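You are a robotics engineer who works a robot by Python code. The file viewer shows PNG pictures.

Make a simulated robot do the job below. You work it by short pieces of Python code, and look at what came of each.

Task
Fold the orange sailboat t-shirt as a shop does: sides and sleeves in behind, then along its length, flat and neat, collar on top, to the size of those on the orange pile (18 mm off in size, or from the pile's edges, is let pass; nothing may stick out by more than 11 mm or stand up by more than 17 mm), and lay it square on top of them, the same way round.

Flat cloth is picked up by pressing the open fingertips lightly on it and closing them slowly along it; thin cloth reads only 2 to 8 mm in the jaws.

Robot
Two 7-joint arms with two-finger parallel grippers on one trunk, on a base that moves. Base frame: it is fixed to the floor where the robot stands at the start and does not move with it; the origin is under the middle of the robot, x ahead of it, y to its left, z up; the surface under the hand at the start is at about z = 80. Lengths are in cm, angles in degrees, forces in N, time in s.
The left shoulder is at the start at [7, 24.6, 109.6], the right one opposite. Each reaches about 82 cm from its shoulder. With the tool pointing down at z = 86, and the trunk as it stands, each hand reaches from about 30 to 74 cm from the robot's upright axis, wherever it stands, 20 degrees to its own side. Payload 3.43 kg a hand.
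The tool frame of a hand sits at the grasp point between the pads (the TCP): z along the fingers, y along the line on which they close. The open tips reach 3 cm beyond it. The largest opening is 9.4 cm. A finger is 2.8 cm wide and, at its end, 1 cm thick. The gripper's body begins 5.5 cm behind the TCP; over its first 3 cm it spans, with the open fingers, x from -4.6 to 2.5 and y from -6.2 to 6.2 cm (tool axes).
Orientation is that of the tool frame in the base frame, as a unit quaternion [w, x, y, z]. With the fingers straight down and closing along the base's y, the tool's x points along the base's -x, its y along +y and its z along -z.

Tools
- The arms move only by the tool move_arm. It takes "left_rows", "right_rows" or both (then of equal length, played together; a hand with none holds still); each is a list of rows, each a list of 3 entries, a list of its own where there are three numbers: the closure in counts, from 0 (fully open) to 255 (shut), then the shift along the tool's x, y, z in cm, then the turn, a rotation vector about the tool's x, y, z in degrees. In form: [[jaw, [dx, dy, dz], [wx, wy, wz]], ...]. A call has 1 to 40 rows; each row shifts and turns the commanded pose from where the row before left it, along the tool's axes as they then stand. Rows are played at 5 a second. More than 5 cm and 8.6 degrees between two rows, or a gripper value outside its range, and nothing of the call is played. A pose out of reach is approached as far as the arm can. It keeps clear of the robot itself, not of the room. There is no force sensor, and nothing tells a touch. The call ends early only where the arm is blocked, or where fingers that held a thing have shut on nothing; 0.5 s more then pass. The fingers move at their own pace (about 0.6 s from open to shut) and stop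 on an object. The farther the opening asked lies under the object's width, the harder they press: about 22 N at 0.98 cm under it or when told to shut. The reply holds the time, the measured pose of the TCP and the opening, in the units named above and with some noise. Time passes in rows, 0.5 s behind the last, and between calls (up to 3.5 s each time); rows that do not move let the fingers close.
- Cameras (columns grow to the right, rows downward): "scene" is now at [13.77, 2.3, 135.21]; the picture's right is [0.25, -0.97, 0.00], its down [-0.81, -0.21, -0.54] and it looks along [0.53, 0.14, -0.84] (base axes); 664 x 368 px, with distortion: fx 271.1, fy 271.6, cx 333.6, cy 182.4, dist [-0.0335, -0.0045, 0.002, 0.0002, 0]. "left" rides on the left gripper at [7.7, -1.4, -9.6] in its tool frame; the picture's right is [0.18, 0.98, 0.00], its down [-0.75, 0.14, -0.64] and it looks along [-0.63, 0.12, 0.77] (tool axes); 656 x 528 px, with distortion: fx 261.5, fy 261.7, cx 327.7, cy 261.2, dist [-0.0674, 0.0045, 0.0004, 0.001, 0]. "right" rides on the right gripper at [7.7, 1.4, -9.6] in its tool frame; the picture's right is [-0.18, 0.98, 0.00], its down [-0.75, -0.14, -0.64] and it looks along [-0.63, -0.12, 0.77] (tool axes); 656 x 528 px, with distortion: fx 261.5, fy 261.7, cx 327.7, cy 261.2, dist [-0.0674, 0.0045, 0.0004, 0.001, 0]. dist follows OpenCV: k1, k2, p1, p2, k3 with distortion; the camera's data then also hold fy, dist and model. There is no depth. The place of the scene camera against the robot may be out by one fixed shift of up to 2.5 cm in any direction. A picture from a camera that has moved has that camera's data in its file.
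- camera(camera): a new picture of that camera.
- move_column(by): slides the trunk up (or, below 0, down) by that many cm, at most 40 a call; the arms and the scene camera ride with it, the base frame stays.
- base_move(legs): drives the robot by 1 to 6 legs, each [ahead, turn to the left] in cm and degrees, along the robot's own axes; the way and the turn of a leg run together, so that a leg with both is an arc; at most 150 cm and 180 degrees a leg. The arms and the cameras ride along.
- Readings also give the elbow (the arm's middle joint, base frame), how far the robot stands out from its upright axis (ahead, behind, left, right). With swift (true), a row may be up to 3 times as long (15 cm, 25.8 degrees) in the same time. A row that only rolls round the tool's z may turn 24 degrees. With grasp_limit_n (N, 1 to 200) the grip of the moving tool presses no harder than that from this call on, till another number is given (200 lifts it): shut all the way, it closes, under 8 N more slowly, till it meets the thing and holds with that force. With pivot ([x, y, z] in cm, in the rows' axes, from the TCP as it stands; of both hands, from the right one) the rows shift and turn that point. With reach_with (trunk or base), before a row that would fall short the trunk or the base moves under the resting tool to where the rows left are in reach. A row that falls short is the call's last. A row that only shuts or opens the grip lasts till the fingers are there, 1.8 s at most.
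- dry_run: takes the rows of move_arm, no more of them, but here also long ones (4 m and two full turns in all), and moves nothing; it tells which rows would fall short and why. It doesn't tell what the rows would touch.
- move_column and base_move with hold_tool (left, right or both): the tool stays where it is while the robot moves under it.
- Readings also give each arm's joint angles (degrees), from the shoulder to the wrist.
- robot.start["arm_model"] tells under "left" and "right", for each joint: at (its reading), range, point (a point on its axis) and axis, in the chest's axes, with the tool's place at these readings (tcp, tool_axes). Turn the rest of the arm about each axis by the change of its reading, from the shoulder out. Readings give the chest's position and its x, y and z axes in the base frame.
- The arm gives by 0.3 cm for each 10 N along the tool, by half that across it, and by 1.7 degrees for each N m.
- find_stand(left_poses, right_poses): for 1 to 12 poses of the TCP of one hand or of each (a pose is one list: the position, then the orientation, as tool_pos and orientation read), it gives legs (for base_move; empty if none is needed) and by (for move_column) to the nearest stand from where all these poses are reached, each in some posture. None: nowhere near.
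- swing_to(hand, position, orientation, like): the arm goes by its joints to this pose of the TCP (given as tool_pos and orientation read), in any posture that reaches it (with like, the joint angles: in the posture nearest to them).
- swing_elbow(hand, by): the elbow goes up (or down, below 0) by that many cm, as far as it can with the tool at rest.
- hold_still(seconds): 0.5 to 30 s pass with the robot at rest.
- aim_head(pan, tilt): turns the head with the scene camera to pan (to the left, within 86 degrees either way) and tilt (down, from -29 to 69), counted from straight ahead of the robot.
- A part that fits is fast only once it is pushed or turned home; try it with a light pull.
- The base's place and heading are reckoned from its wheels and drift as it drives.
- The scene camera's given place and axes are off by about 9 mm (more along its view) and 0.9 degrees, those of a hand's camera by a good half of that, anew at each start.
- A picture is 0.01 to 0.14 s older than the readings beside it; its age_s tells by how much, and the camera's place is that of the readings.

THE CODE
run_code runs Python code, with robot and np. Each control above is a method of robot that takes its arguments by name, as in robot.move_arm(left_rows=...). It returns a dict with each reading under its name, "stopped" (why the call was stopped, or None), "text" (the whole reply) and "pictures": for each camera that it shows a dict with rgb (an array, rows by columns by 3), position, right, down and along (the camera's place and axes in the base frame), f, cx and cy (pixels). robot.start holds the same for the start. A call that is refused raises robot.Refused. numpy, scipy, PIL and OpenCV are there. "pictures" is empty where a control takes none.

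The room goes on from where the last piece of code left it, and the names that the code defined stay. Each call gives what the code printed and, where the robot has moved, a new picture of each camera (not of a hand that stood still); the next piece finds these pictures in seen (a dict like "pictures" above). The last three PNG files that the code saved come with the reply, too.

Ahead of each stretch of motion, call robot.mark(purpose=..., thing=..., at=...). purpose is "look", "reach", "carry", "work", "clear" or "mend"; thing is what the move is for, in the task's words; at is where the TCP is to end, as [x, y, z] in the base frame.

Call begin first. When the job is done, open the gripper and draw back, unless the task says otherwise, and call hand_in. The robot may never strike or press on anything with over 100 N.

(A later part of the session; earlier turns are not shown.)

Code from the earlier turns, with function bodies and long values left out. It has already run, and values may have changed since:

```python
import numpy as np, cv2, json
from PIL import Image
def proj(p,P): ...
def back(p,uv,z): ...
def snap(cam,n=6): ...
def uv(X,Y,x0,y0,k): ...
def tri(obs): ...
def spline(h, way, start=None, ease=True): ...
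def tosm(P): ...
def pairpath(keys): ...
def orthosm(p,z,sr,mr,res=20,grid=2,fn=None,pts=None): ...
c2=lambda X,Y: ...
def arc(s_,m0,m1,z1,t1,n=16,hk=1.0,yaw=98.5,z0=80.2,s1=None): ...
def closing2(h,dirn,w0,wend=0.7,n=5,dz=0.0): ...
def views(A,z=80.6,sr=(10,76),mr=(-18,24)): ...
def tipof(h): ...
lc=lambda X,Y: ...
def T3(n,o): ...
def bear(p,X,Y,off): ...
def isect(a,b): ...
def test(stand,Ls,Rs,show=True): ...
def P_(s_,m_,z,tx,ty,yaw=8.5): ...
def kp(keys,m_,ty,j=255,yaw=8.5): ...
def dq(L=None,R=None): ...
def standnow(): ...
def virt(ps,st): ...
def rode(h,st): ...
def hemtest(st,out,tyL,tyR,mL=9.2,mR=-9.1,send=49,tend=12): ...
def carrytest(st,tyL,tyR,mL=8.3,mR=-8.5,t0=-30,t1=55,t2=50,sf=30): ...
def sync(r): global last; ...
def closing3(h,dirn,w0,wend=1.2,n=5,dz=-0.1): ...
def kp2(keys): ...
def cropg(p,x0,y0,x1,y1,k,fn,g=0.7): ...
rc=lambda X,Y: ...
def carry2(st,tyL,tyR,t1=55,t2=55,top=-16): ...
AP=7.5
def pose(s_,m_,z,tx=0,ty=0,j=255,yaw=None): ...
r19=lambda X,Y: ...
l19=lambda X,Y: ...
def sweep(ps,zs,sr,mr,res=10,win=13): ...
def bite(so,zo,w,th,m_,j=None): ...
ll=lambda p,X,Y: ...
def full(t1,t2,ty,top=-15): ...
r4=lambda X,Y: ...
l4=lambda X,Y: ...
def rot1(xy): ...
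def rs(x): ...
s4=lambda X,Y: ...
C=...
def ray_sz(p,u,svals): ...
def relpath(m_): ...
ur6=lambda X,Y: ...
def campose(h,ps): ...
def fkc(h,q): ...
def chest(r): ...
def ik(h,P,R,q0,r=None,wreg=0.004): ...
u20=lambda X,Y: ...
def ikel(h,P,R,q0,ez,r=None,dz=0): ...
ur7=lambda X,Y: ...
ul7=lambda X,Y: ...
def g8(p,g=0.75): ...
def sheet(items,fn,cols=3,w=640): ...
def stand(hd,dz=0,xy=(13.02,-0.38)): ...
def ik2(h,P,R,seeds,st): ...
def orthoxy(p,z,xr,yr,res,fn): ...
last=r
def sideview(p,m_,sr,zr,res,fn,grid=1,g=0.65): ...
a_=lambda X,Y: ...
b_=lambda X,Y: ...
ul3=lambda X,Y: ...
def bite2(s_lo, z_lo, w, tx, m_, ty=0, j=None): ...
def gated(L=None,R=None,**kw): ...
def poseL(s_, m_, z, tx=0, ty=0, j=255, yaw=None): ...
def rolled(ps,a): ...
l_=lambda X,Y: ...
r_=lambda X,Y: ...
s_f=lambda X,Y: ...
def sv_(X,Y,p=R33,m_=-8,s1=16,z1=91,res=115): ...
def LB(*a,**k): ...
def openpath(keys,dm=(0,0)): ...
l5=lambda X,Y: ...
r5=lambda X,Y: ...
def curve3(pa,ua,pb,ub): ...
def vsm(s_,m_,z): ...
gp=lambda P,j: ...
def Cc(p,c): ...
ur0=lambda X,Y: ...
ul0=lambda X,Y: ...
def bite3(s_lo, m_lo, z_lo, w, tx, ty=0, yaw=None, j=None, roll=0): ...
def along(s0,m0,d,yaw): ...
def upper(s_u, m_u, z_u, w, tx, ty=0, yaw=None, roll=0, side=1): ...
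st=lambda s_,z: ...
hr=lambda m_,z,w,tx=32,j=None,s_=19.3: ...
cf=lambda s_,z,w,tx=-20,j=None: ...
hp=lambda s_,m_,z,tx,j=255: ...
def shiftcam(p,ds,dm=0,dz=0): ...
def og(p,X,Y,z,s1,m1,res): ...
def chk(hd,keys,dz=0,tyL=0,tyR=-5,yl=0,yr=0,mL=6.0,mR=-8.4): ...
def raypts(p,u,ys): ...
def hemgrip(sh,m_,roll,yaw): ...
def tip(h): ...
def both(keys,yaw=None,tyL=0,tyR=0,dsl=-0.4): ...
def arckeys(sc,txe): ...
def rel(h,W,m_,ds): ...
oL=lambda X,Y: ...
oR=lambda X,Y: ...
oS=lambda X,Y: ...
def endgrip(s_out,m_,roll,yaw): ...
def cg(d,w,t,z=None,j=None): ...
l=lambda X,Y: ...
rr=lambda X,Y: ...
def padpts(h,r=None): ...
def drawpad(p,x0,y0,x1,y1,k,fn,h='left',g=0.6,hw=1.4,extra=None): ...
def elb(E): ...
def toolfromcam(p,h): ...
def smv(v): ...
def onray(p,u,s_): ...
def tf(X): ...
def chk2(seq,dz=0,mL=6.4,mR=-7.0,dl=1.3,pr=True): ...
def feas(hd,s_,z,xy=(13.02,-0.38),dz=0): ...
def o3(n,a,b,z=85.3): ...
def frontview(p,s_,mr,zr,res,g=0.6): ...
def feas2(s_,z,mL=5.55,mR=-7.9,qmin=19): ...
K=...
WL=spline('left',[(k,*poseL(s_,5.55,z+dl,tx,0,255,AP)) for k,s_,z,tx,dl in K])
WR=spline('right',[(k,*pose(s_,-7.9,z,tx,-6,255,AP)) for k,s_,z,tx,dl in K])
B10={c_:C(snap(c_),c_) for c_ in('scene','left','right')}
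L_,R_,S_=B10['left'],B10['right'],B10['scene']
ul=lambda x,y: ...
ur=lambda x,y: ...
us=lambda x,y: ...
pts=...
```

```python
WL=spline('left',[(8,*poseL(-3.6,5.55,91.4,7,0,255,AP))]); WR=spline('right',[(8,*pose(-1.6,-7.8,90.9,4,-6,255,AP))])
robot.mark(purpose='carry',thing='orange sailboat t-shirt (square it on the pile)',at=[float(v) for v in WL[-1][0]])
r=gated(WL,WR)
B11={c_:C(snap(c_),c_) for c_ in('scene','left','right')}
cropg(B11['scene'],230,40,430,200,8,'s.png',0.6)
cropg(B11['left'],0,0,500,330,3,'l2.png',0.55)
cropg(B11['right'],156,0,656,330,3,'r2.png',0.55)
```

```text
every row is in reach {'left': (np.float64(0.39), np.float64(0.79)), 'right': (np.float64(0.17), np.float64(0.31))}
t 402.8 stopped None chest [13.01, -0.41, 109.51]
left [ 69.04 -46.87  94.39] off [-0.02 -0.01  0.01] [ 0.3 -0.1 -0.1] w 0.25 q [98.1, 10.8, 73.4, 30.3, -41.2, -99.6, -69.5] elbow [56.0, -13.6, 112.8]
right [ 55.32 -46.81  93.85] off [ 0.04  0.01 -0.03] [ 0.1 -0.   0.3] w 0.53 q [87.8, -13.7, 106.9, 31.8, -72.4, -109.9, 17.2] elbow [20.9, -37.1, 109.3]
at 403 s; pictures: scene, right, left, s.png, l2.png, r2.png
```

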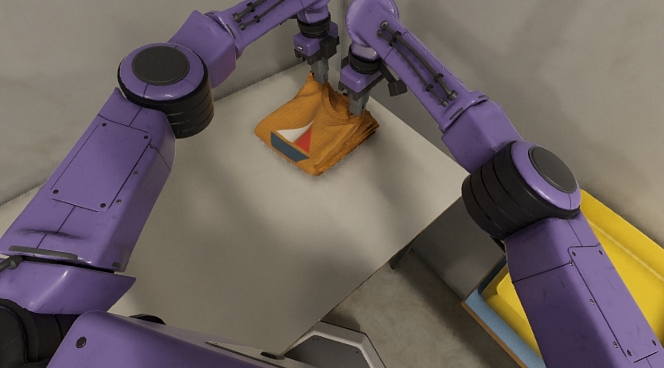

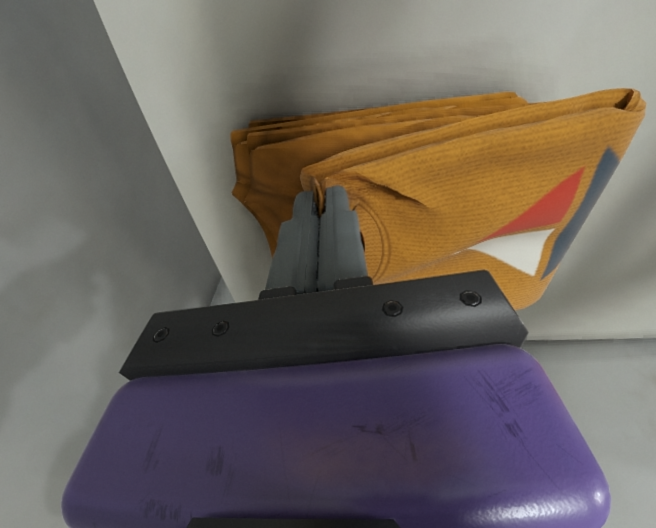

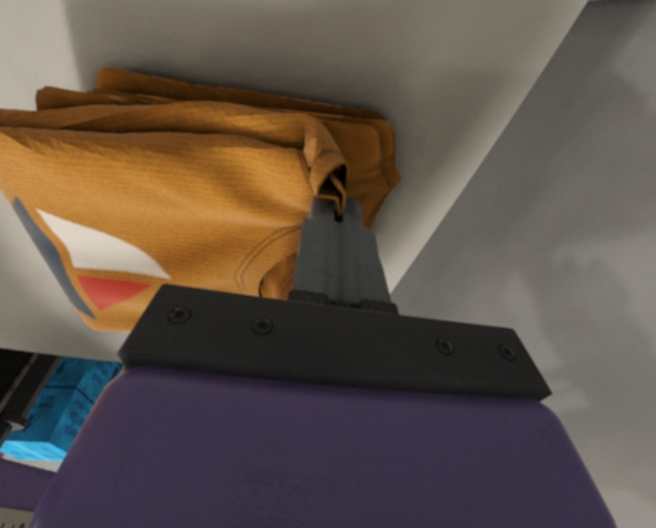

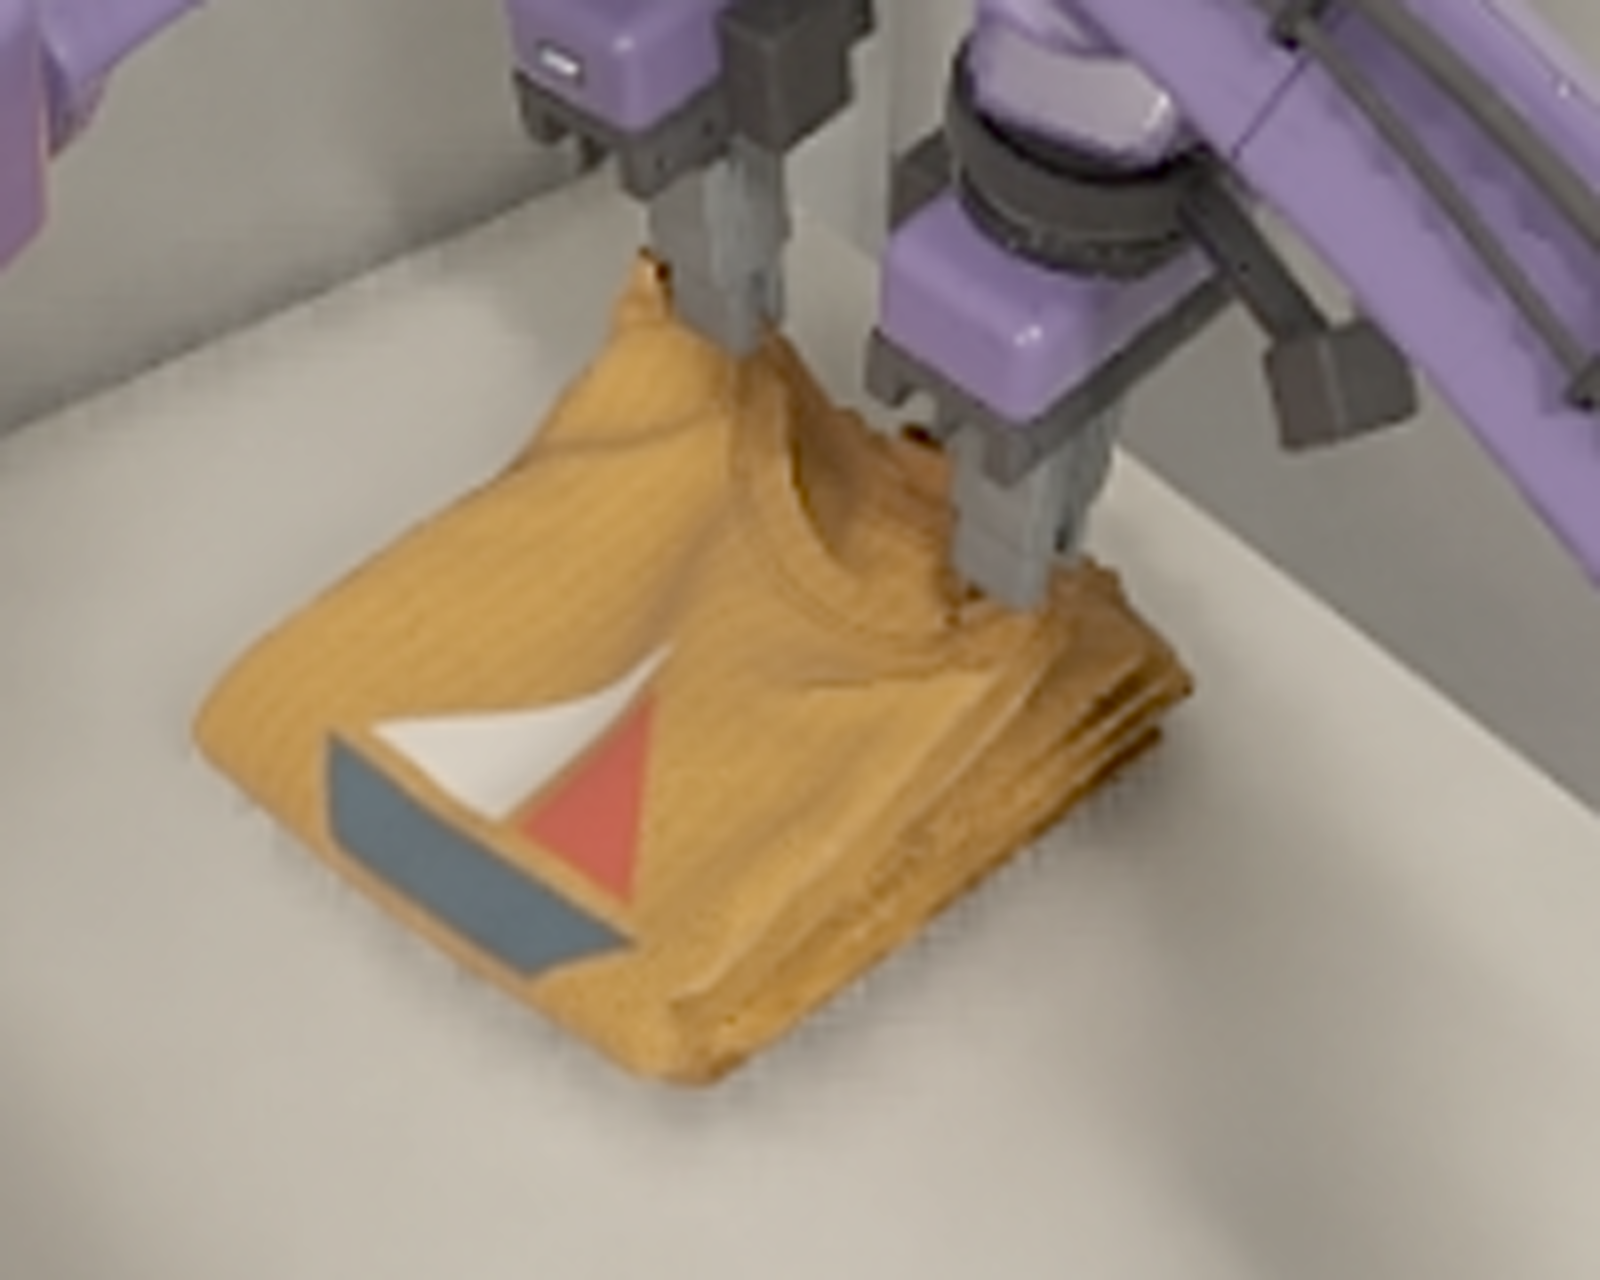

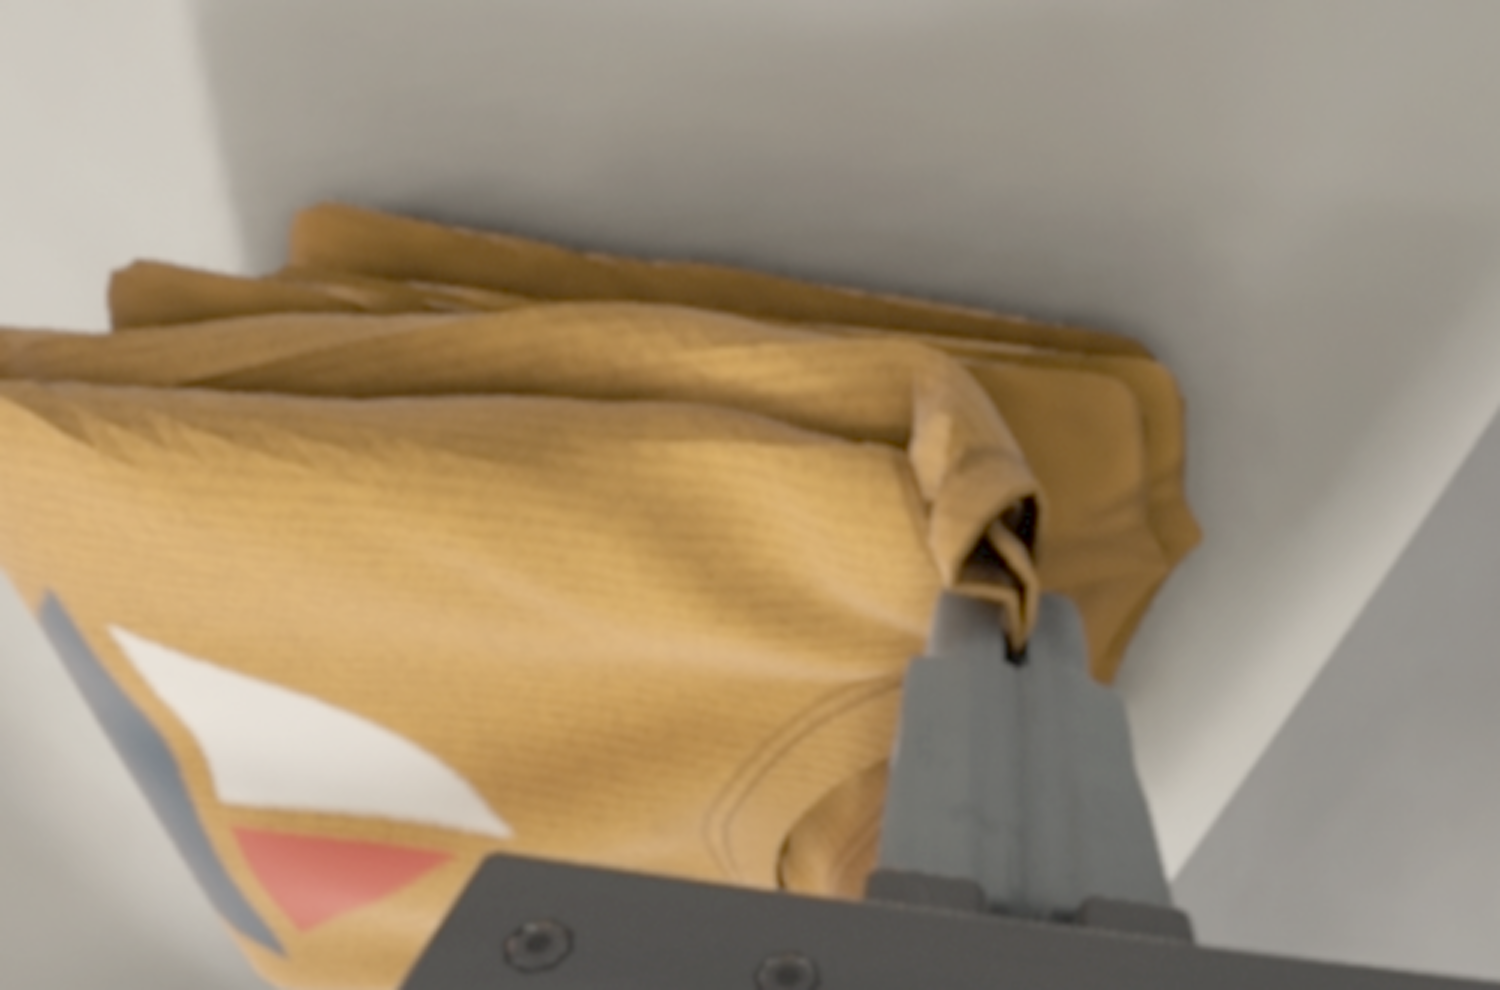

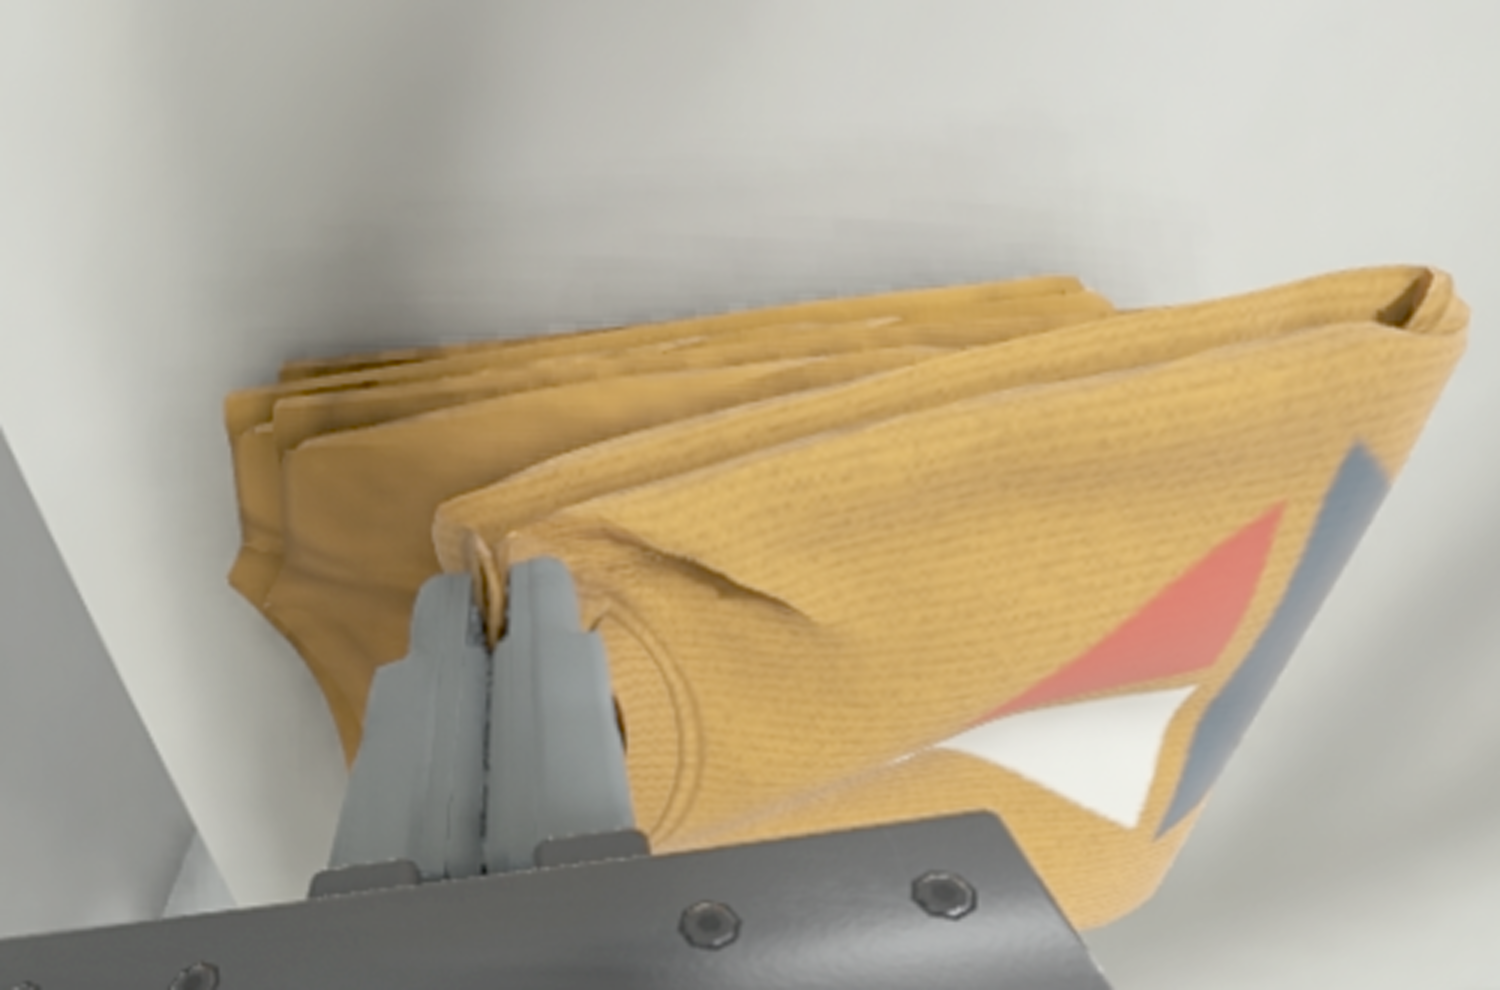

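```python
L_,R_,S_=B11['left'],B11['right'],B11['scene']
pts={'sailtop':((514,835),(905,755),(673,645)),'sailfar':((107,624),(1137,828),(372,727)),'rednear':((304,933),(1284,502),(634,908)),'hullnear':((289,958),(1358,438),(637,943)),'hullfar':((48,587),(1155,840),(329,729))}
res=[]
for n,(a,b,c) in pts.items():
    X,e=tri([ul(*a),ur(*b)]); d=(np.array(us(*c)[1])-proj(S_,X)); res.append(d); print(n,tosm(X).round(2),X[2].round(2),np.abs(e).max(),d.round(2))
cropg(L_,0,40,200,340,5,'l2.png',0.55)
T3('near fold LR',[(L_,(92,330)),ur(1468,315)])
S2=dict(S_); S2['cx']=S_['cx']+np.mean(res,0)[0]; S2['cy']=S_['cy']+np.mean(res,0)[1]
T3('near fold RS',[ur(1468,315),(S2,us(640,1075)[1])]); T3('far fold RS',[ur(1140,905),(S2,us(192,735)[1])])
o=[orthosm(p,88.0,(-14,20),(-14,14),res=18,grid=2) for p in(L_,R_,S2)]
Image.fromarray(np.hstack(o)).save('o.png')
```

```text
sailtop [ 6.72 -2.06] 89.56 2.1 [-0.39 -0.14]
sailfar [14.14  2.57] 88.86 0.4 [-0.46  0.83]
rednear [13.52 -7.28] 88.75 0.4 [-0.39  1.55]
hullnear [14.35 -8.49] 88.75 0.4 [-1.24  0.61]
hullfar [14.98  3.32] 88.81 0.3 [-0.86  0.59]
near fold LR [ 15.49 -10.51] z 88.54 err 0.3
near fold RS [ 16.63 -10.31] z 87.25 err 5.9
far fold RS [16.91  7.82] z 87.56 err 4.9
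at 403 s; pictures: l2.png, o.png
```

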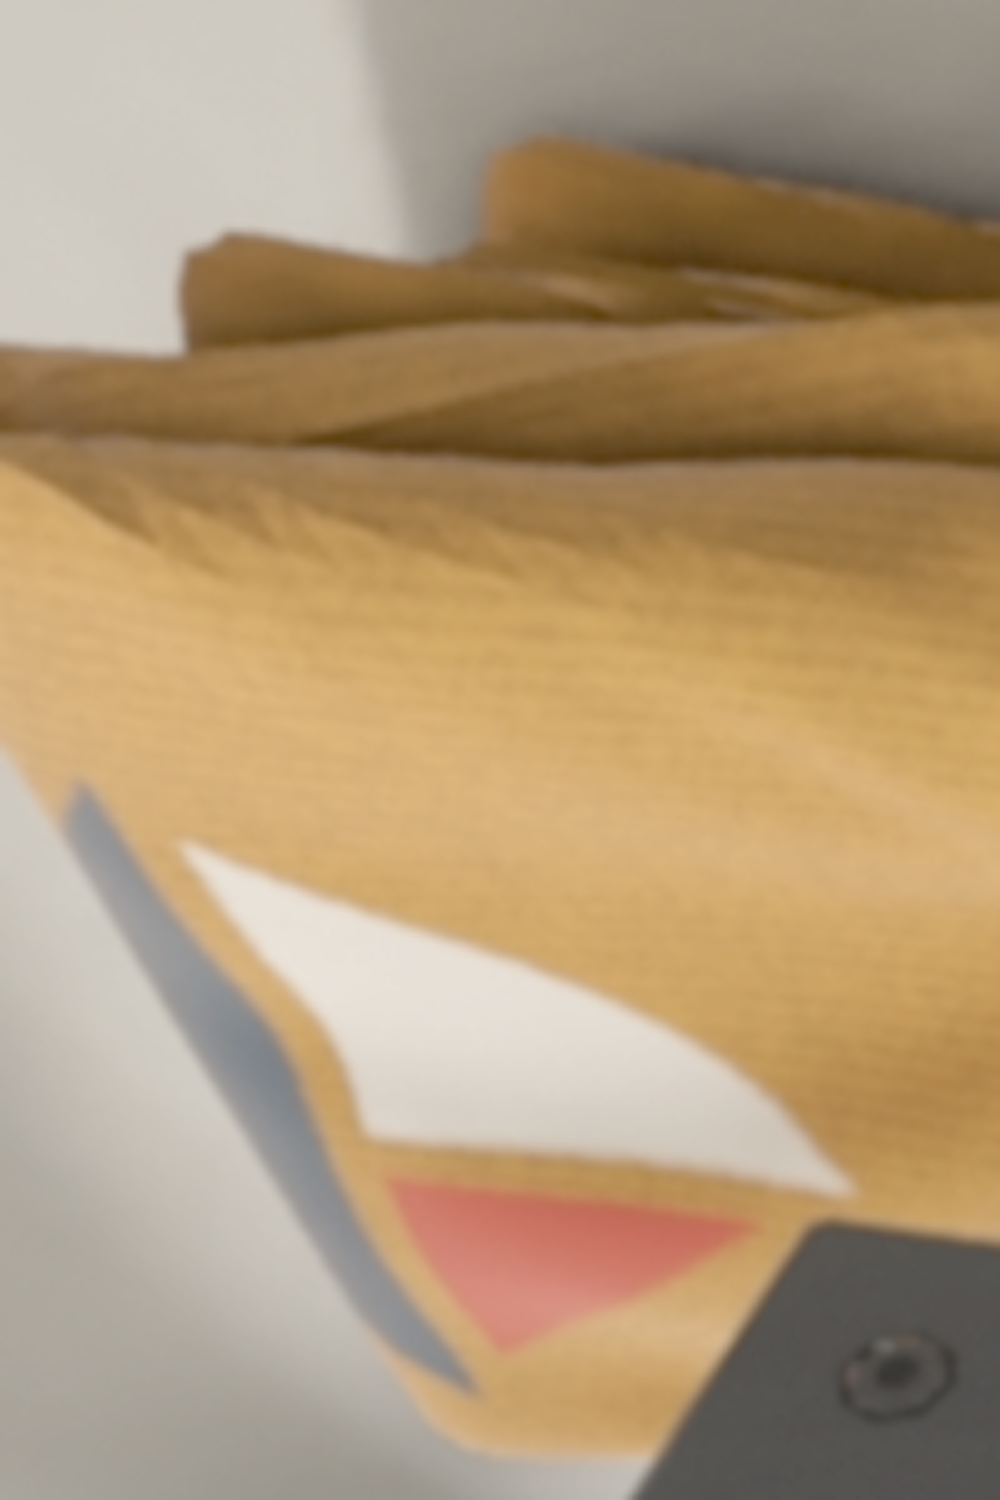

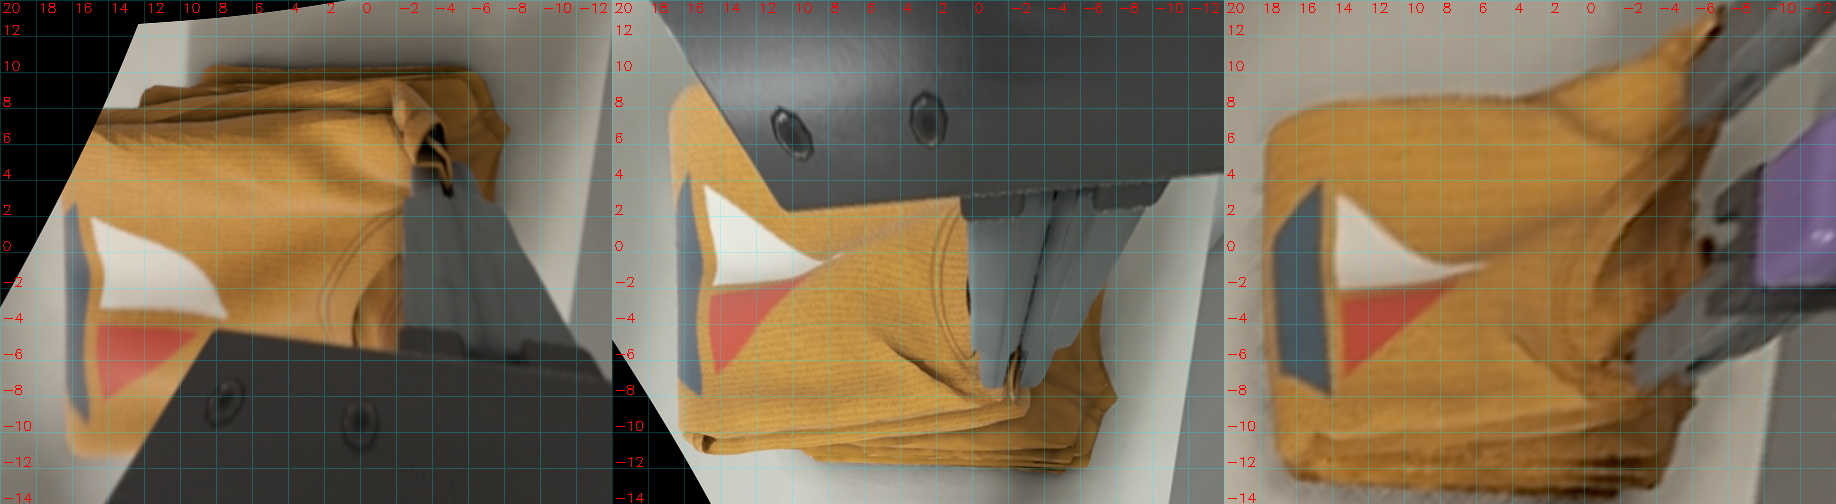

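```python
WL=spline('left',[(4,*poseL(-5.2,5.6,90.4,11,0,255,AP)),(9,*poseL(-6.2,5.6,88.4,13,0,255,AP))]); WR=spline('right',[(4,*pose(-2.5,-7.75,90.0,5,-6,255,AP)),(9,*pose(-3.7,-7.7,88.3,7,-6,255,AP))])
robot.mark(purpose='carry',thing='orange sailboat t-shirt (lay the collar end on the pile)',at=[float(v) for v in WL[-1][0]])
r=gated(WL,WR)
B12={c_:C(snap(c_),c_) for c_ in('scene','left','right')}
cropg(B12['scene'],230,40,430,200,8,'s.png',0.6)
cropg(B12['left'],0,0,500,330,3,'l2.png',0.55)
cropg(B12['right'],156,0,656,330,3,'r2.png',0.55)
```

```text
every row is in reach {'left': (np.float64(0.56), np.float64(1.22)), 'right': (np.float64(0.52), np.float64(0.49))}
t 405.1 stopped None chest [12.97, -0.39, 109.51]
left [ 69.34 -49.1   91.39] off [-0.07  0.03  0.07] [0.2 0.1 0.1] w 0.25 q [94.9, 9.8, 72.5, 28.6, -44.9, -87.9, -75.2] elbow [55.7, -14.0, 111.1]
right [ 55.63 -48.74  91.32] off [ 0.   -0.01  0.06] [ 0.  -0.2  0.2] w 0.53 q [86.8, -15.5, 103.5, 26.6, -76.4, -103.0, 11.1] elbow [21.4, -36.3, 108.7]
at 406 s; pictures: scene, right, left, s.png, l2.png, r2.png
```

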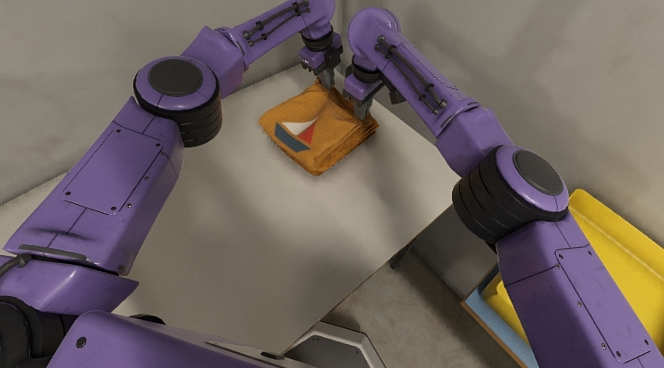

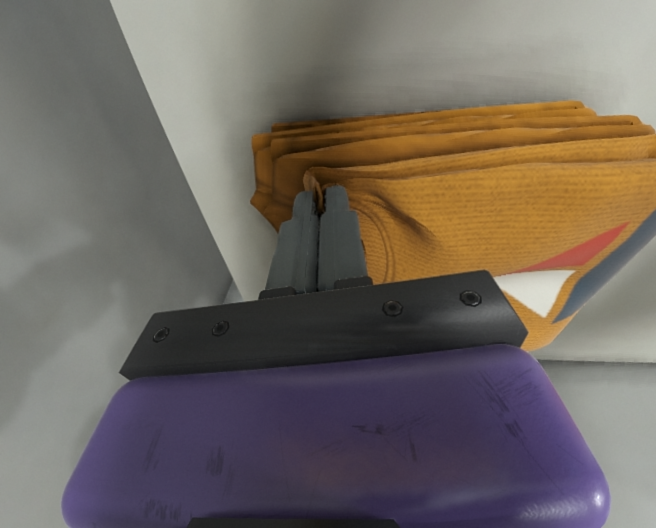

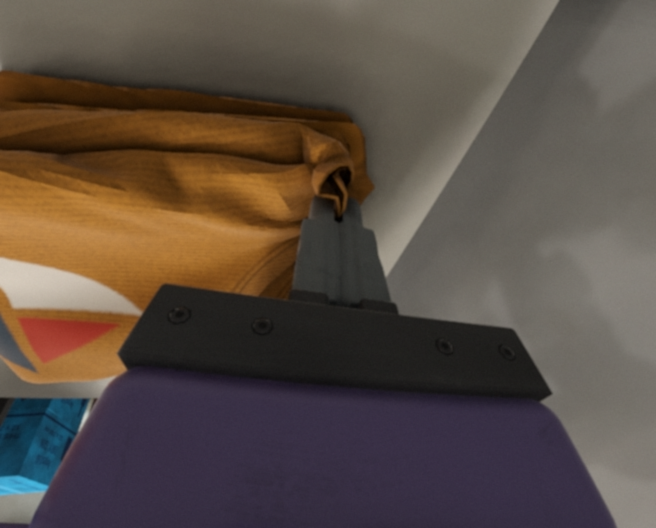

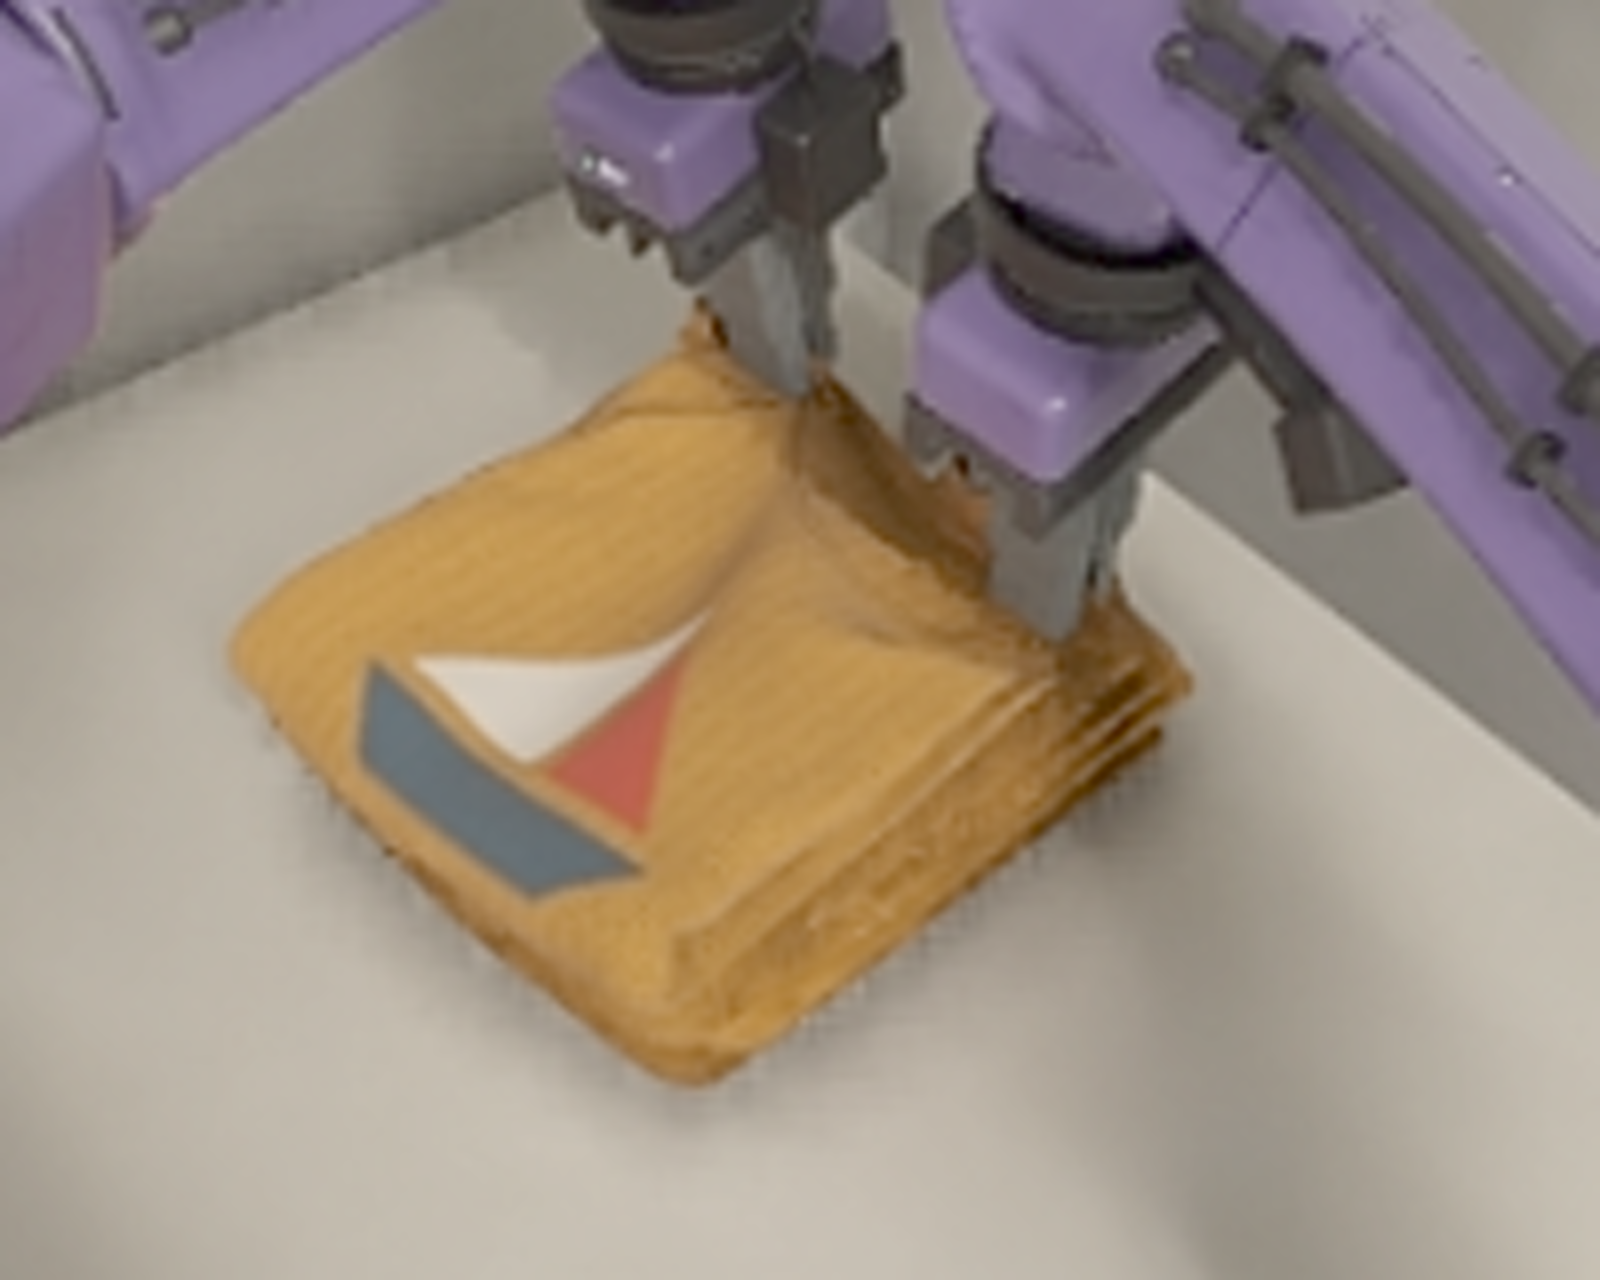

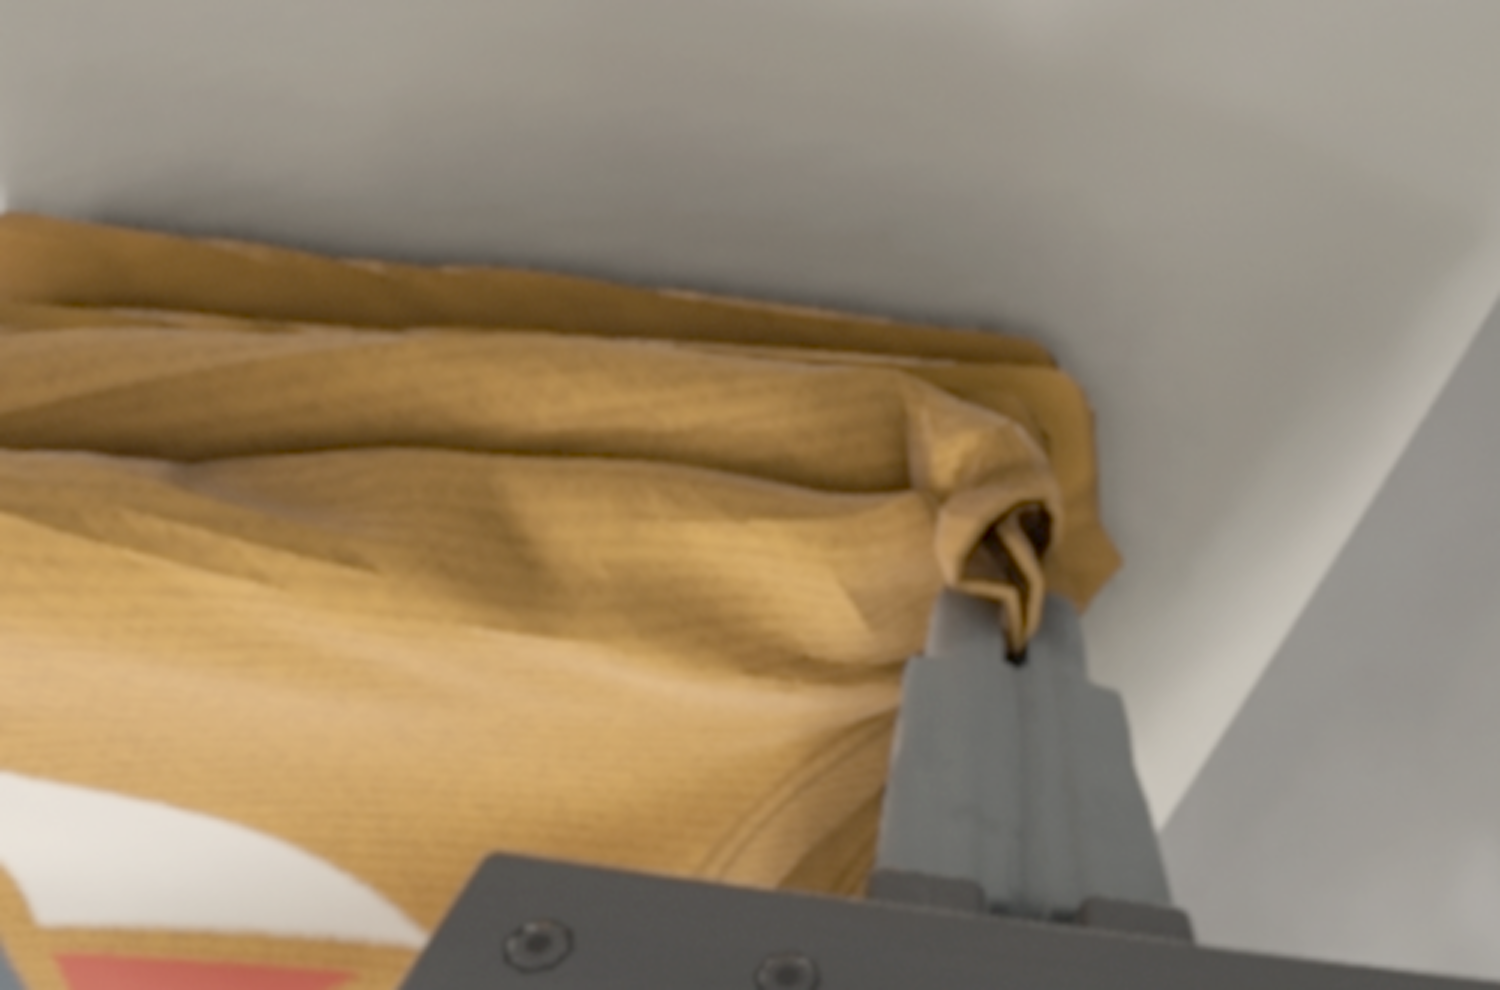

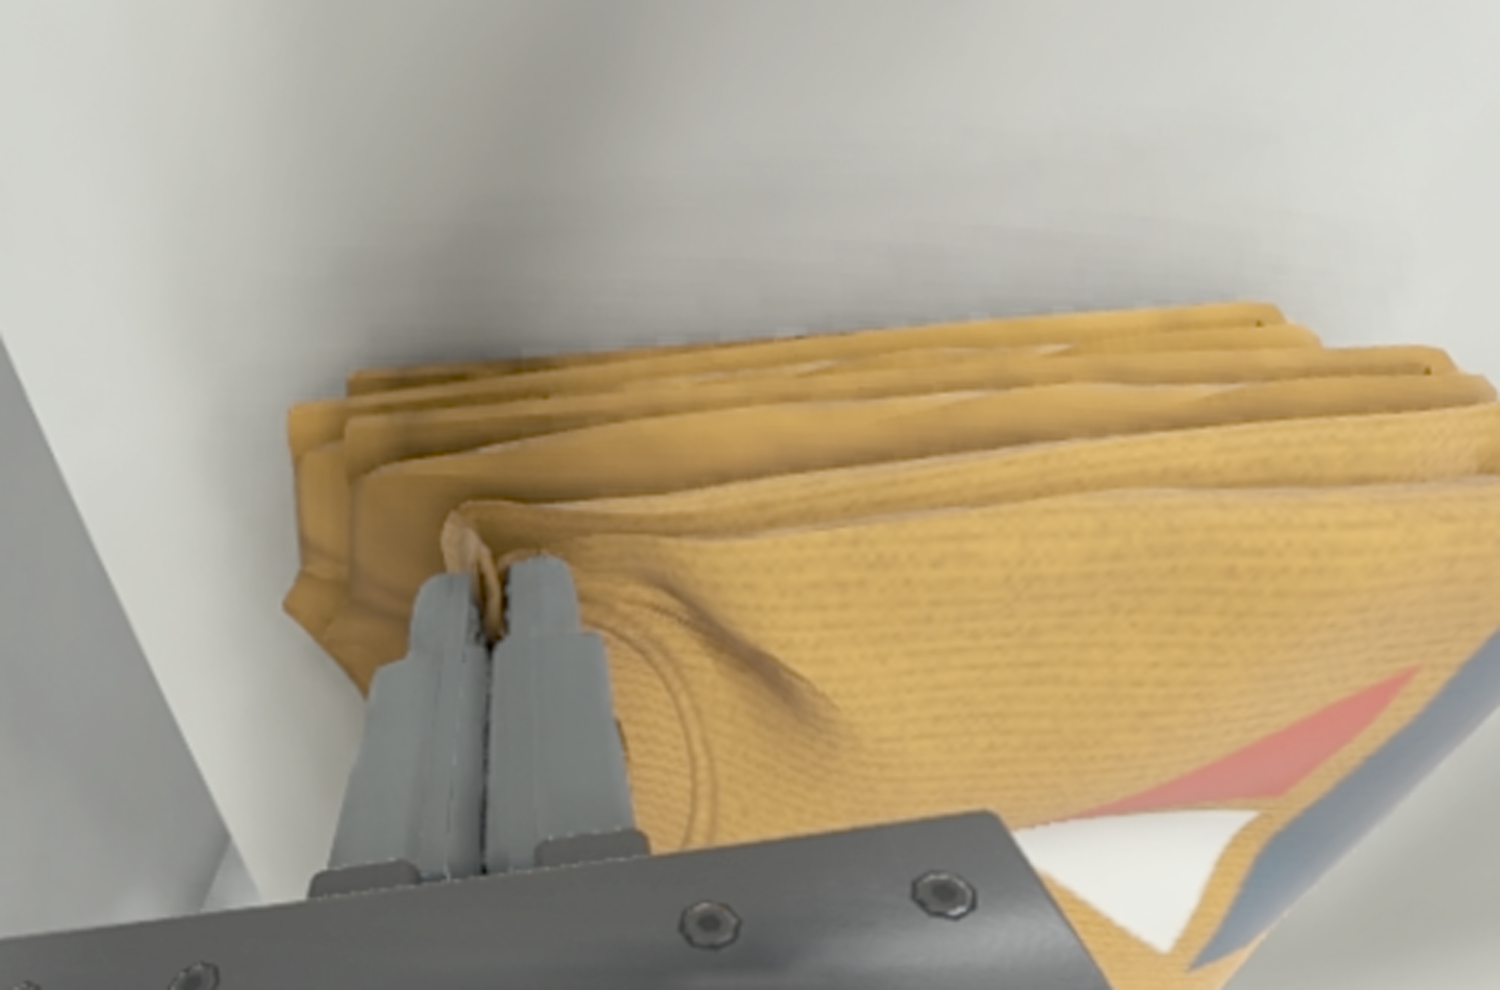

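```python
L_,R_,S_=B12['left'],B12['right'],B12['scene']
S2=dict(S_); S2['cx']=S_['cx']-0.6; S2['cy']=S_['cy']+0.7
T3('rednear',[(L_,(45.5,363)),ur(1423,666)]); T3('  +scene',[(L_,(45.5,363)),ur(1423,666),(S2,us(643,835)[1])])
T3('sailfar',[ur(1167,953),(S2,us(413,658)[1])]); T3('hullfar',[ur(1188,970),(S2,us(373,657)[1])])
T3('hullnear',[(L_,(37,372)),(S2,us(647,870)[1])])
o=[orthosm(p,88.3,(-14,20),(-14,14),res=18,grid=2) for p in(L_,R_,S2)]
Image.fromarray(np.hstack(o)).save('o.png')
o=[orthosm(p,87.3,(-14,20),(-14,14),res=18,grid=2) for p in(L_,R_,S2)]
Image.fromarray(np.hstack(o)).save('o2.png')
```

```text
rednear [11.86 -6.26] z 89.31 err 2.0
  +scene [11.92 -6.23] z 89.28 err 2.5
sailfar [11.63  3.58] z 89.0 err 0.2
hullfar [12.44  4.38] z 89.08 err 0.2
hullnear [12.78 -7.21] z 89.34 err 0.7
at 406 s; pictures: o.png, o2.png
```

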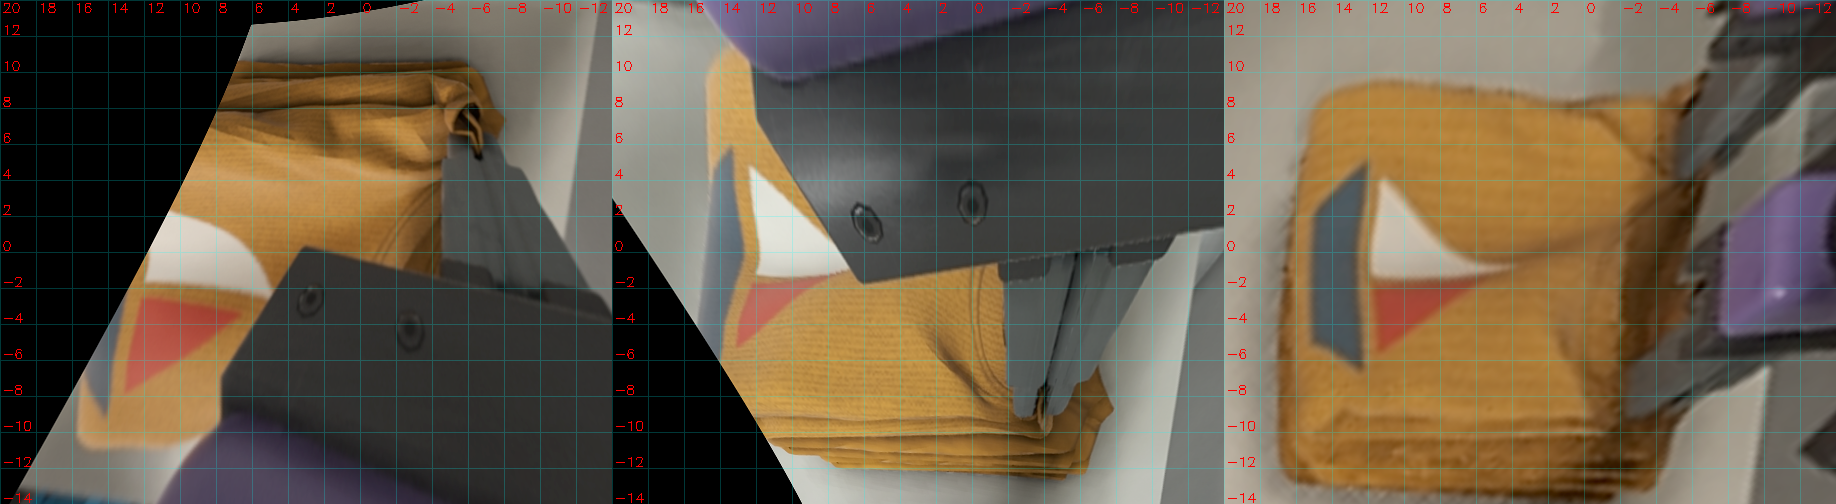

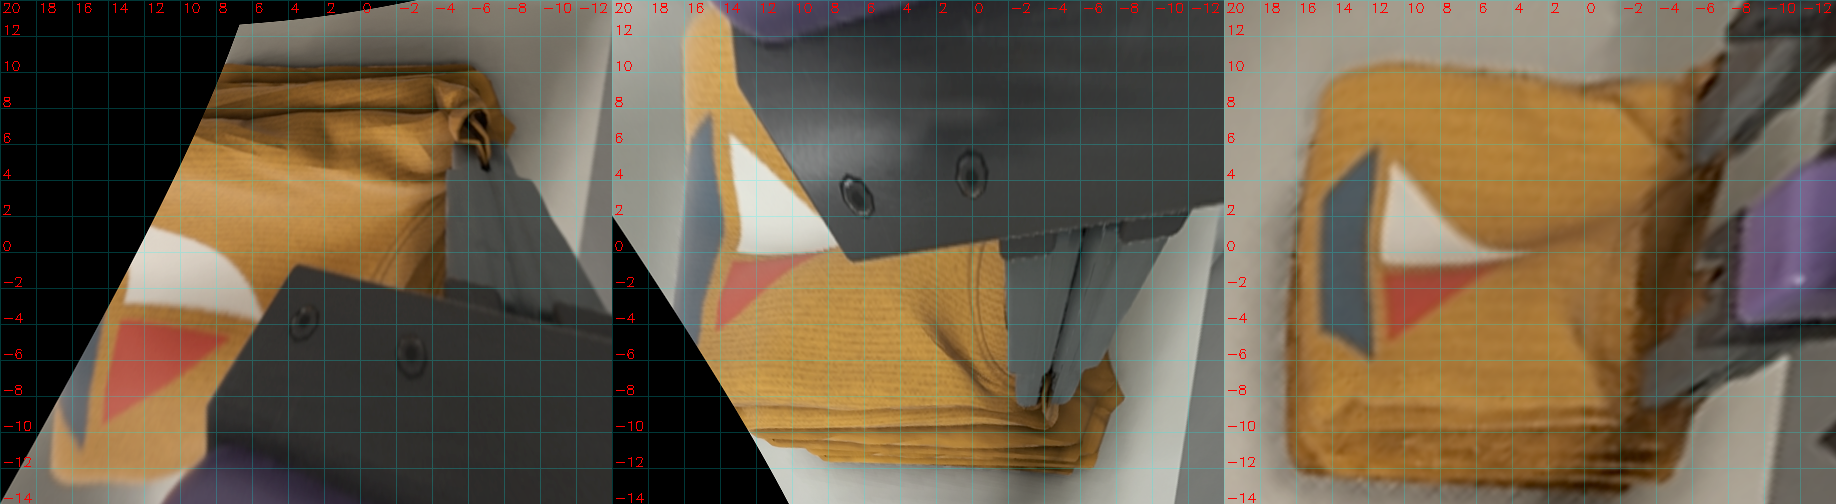

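```python
WL=spline('left',[(3,*upper(-6.1,5.6,88.6,2.2,15,0,AP,180)),(7,*upper(-6.2,5.6,89.1,5.0,20,0,AP,180))],ease=False)
WR=spline('right',[(3,*upper(-3.45,-7.7,88.5,2.8,9,-6,AP,0)),(7,*upper(-3.6,-7.7,89.0,6.4,15,-6,AP,0))],ease=False)
robot.mark(purpose='clear',thing='orange sailboat t-shirt (let go on the pile)',at=[float(v) for v in WL[-1][0]])
r=gated(WL,WR)
B13={c_:C(snap(c_),c_) for c_ in('scene','left','right')}
cropg(B13['scene'],230,40,430,200,8,'s.png',0.6)
cropg(B13['left'],0,0,500,330,3,'l2.png',0.55)
cropg(B13['right'],156,0,656,330,3,'r2.png',0.55)
```

```text
every row is in reach {'left': (np.float64(0.41), np.float64(1.25)), 'right': (np.float64(0.52), np.float64(1.5))}
t 407.4 stopped None chest [13.01, -0.39, 109.51]
left [ 69.64 -51.07  92.75] off [-0.03  0.04 -0.02] [ 0.2 -0.3  0.1] w 4.93 q [96.2, 11.4, 72.3, 31.7, -47.2, -79.1, -77.5] elbow [56.3, -13.5, 111.7]
right [ 56.02 -51.33  92.68] off [ 0.05 -0.04 -0.03] [-0.2 -0.1  0.2] w 6.41 q [88.9, -15.7, 99.4, 25.8, -80.8, -98.8, 9.1] elbow [21.5, -36.2, 109.5]
at 407 s; pictures: scene, right, left, s.png, l2.png, r2.png
```

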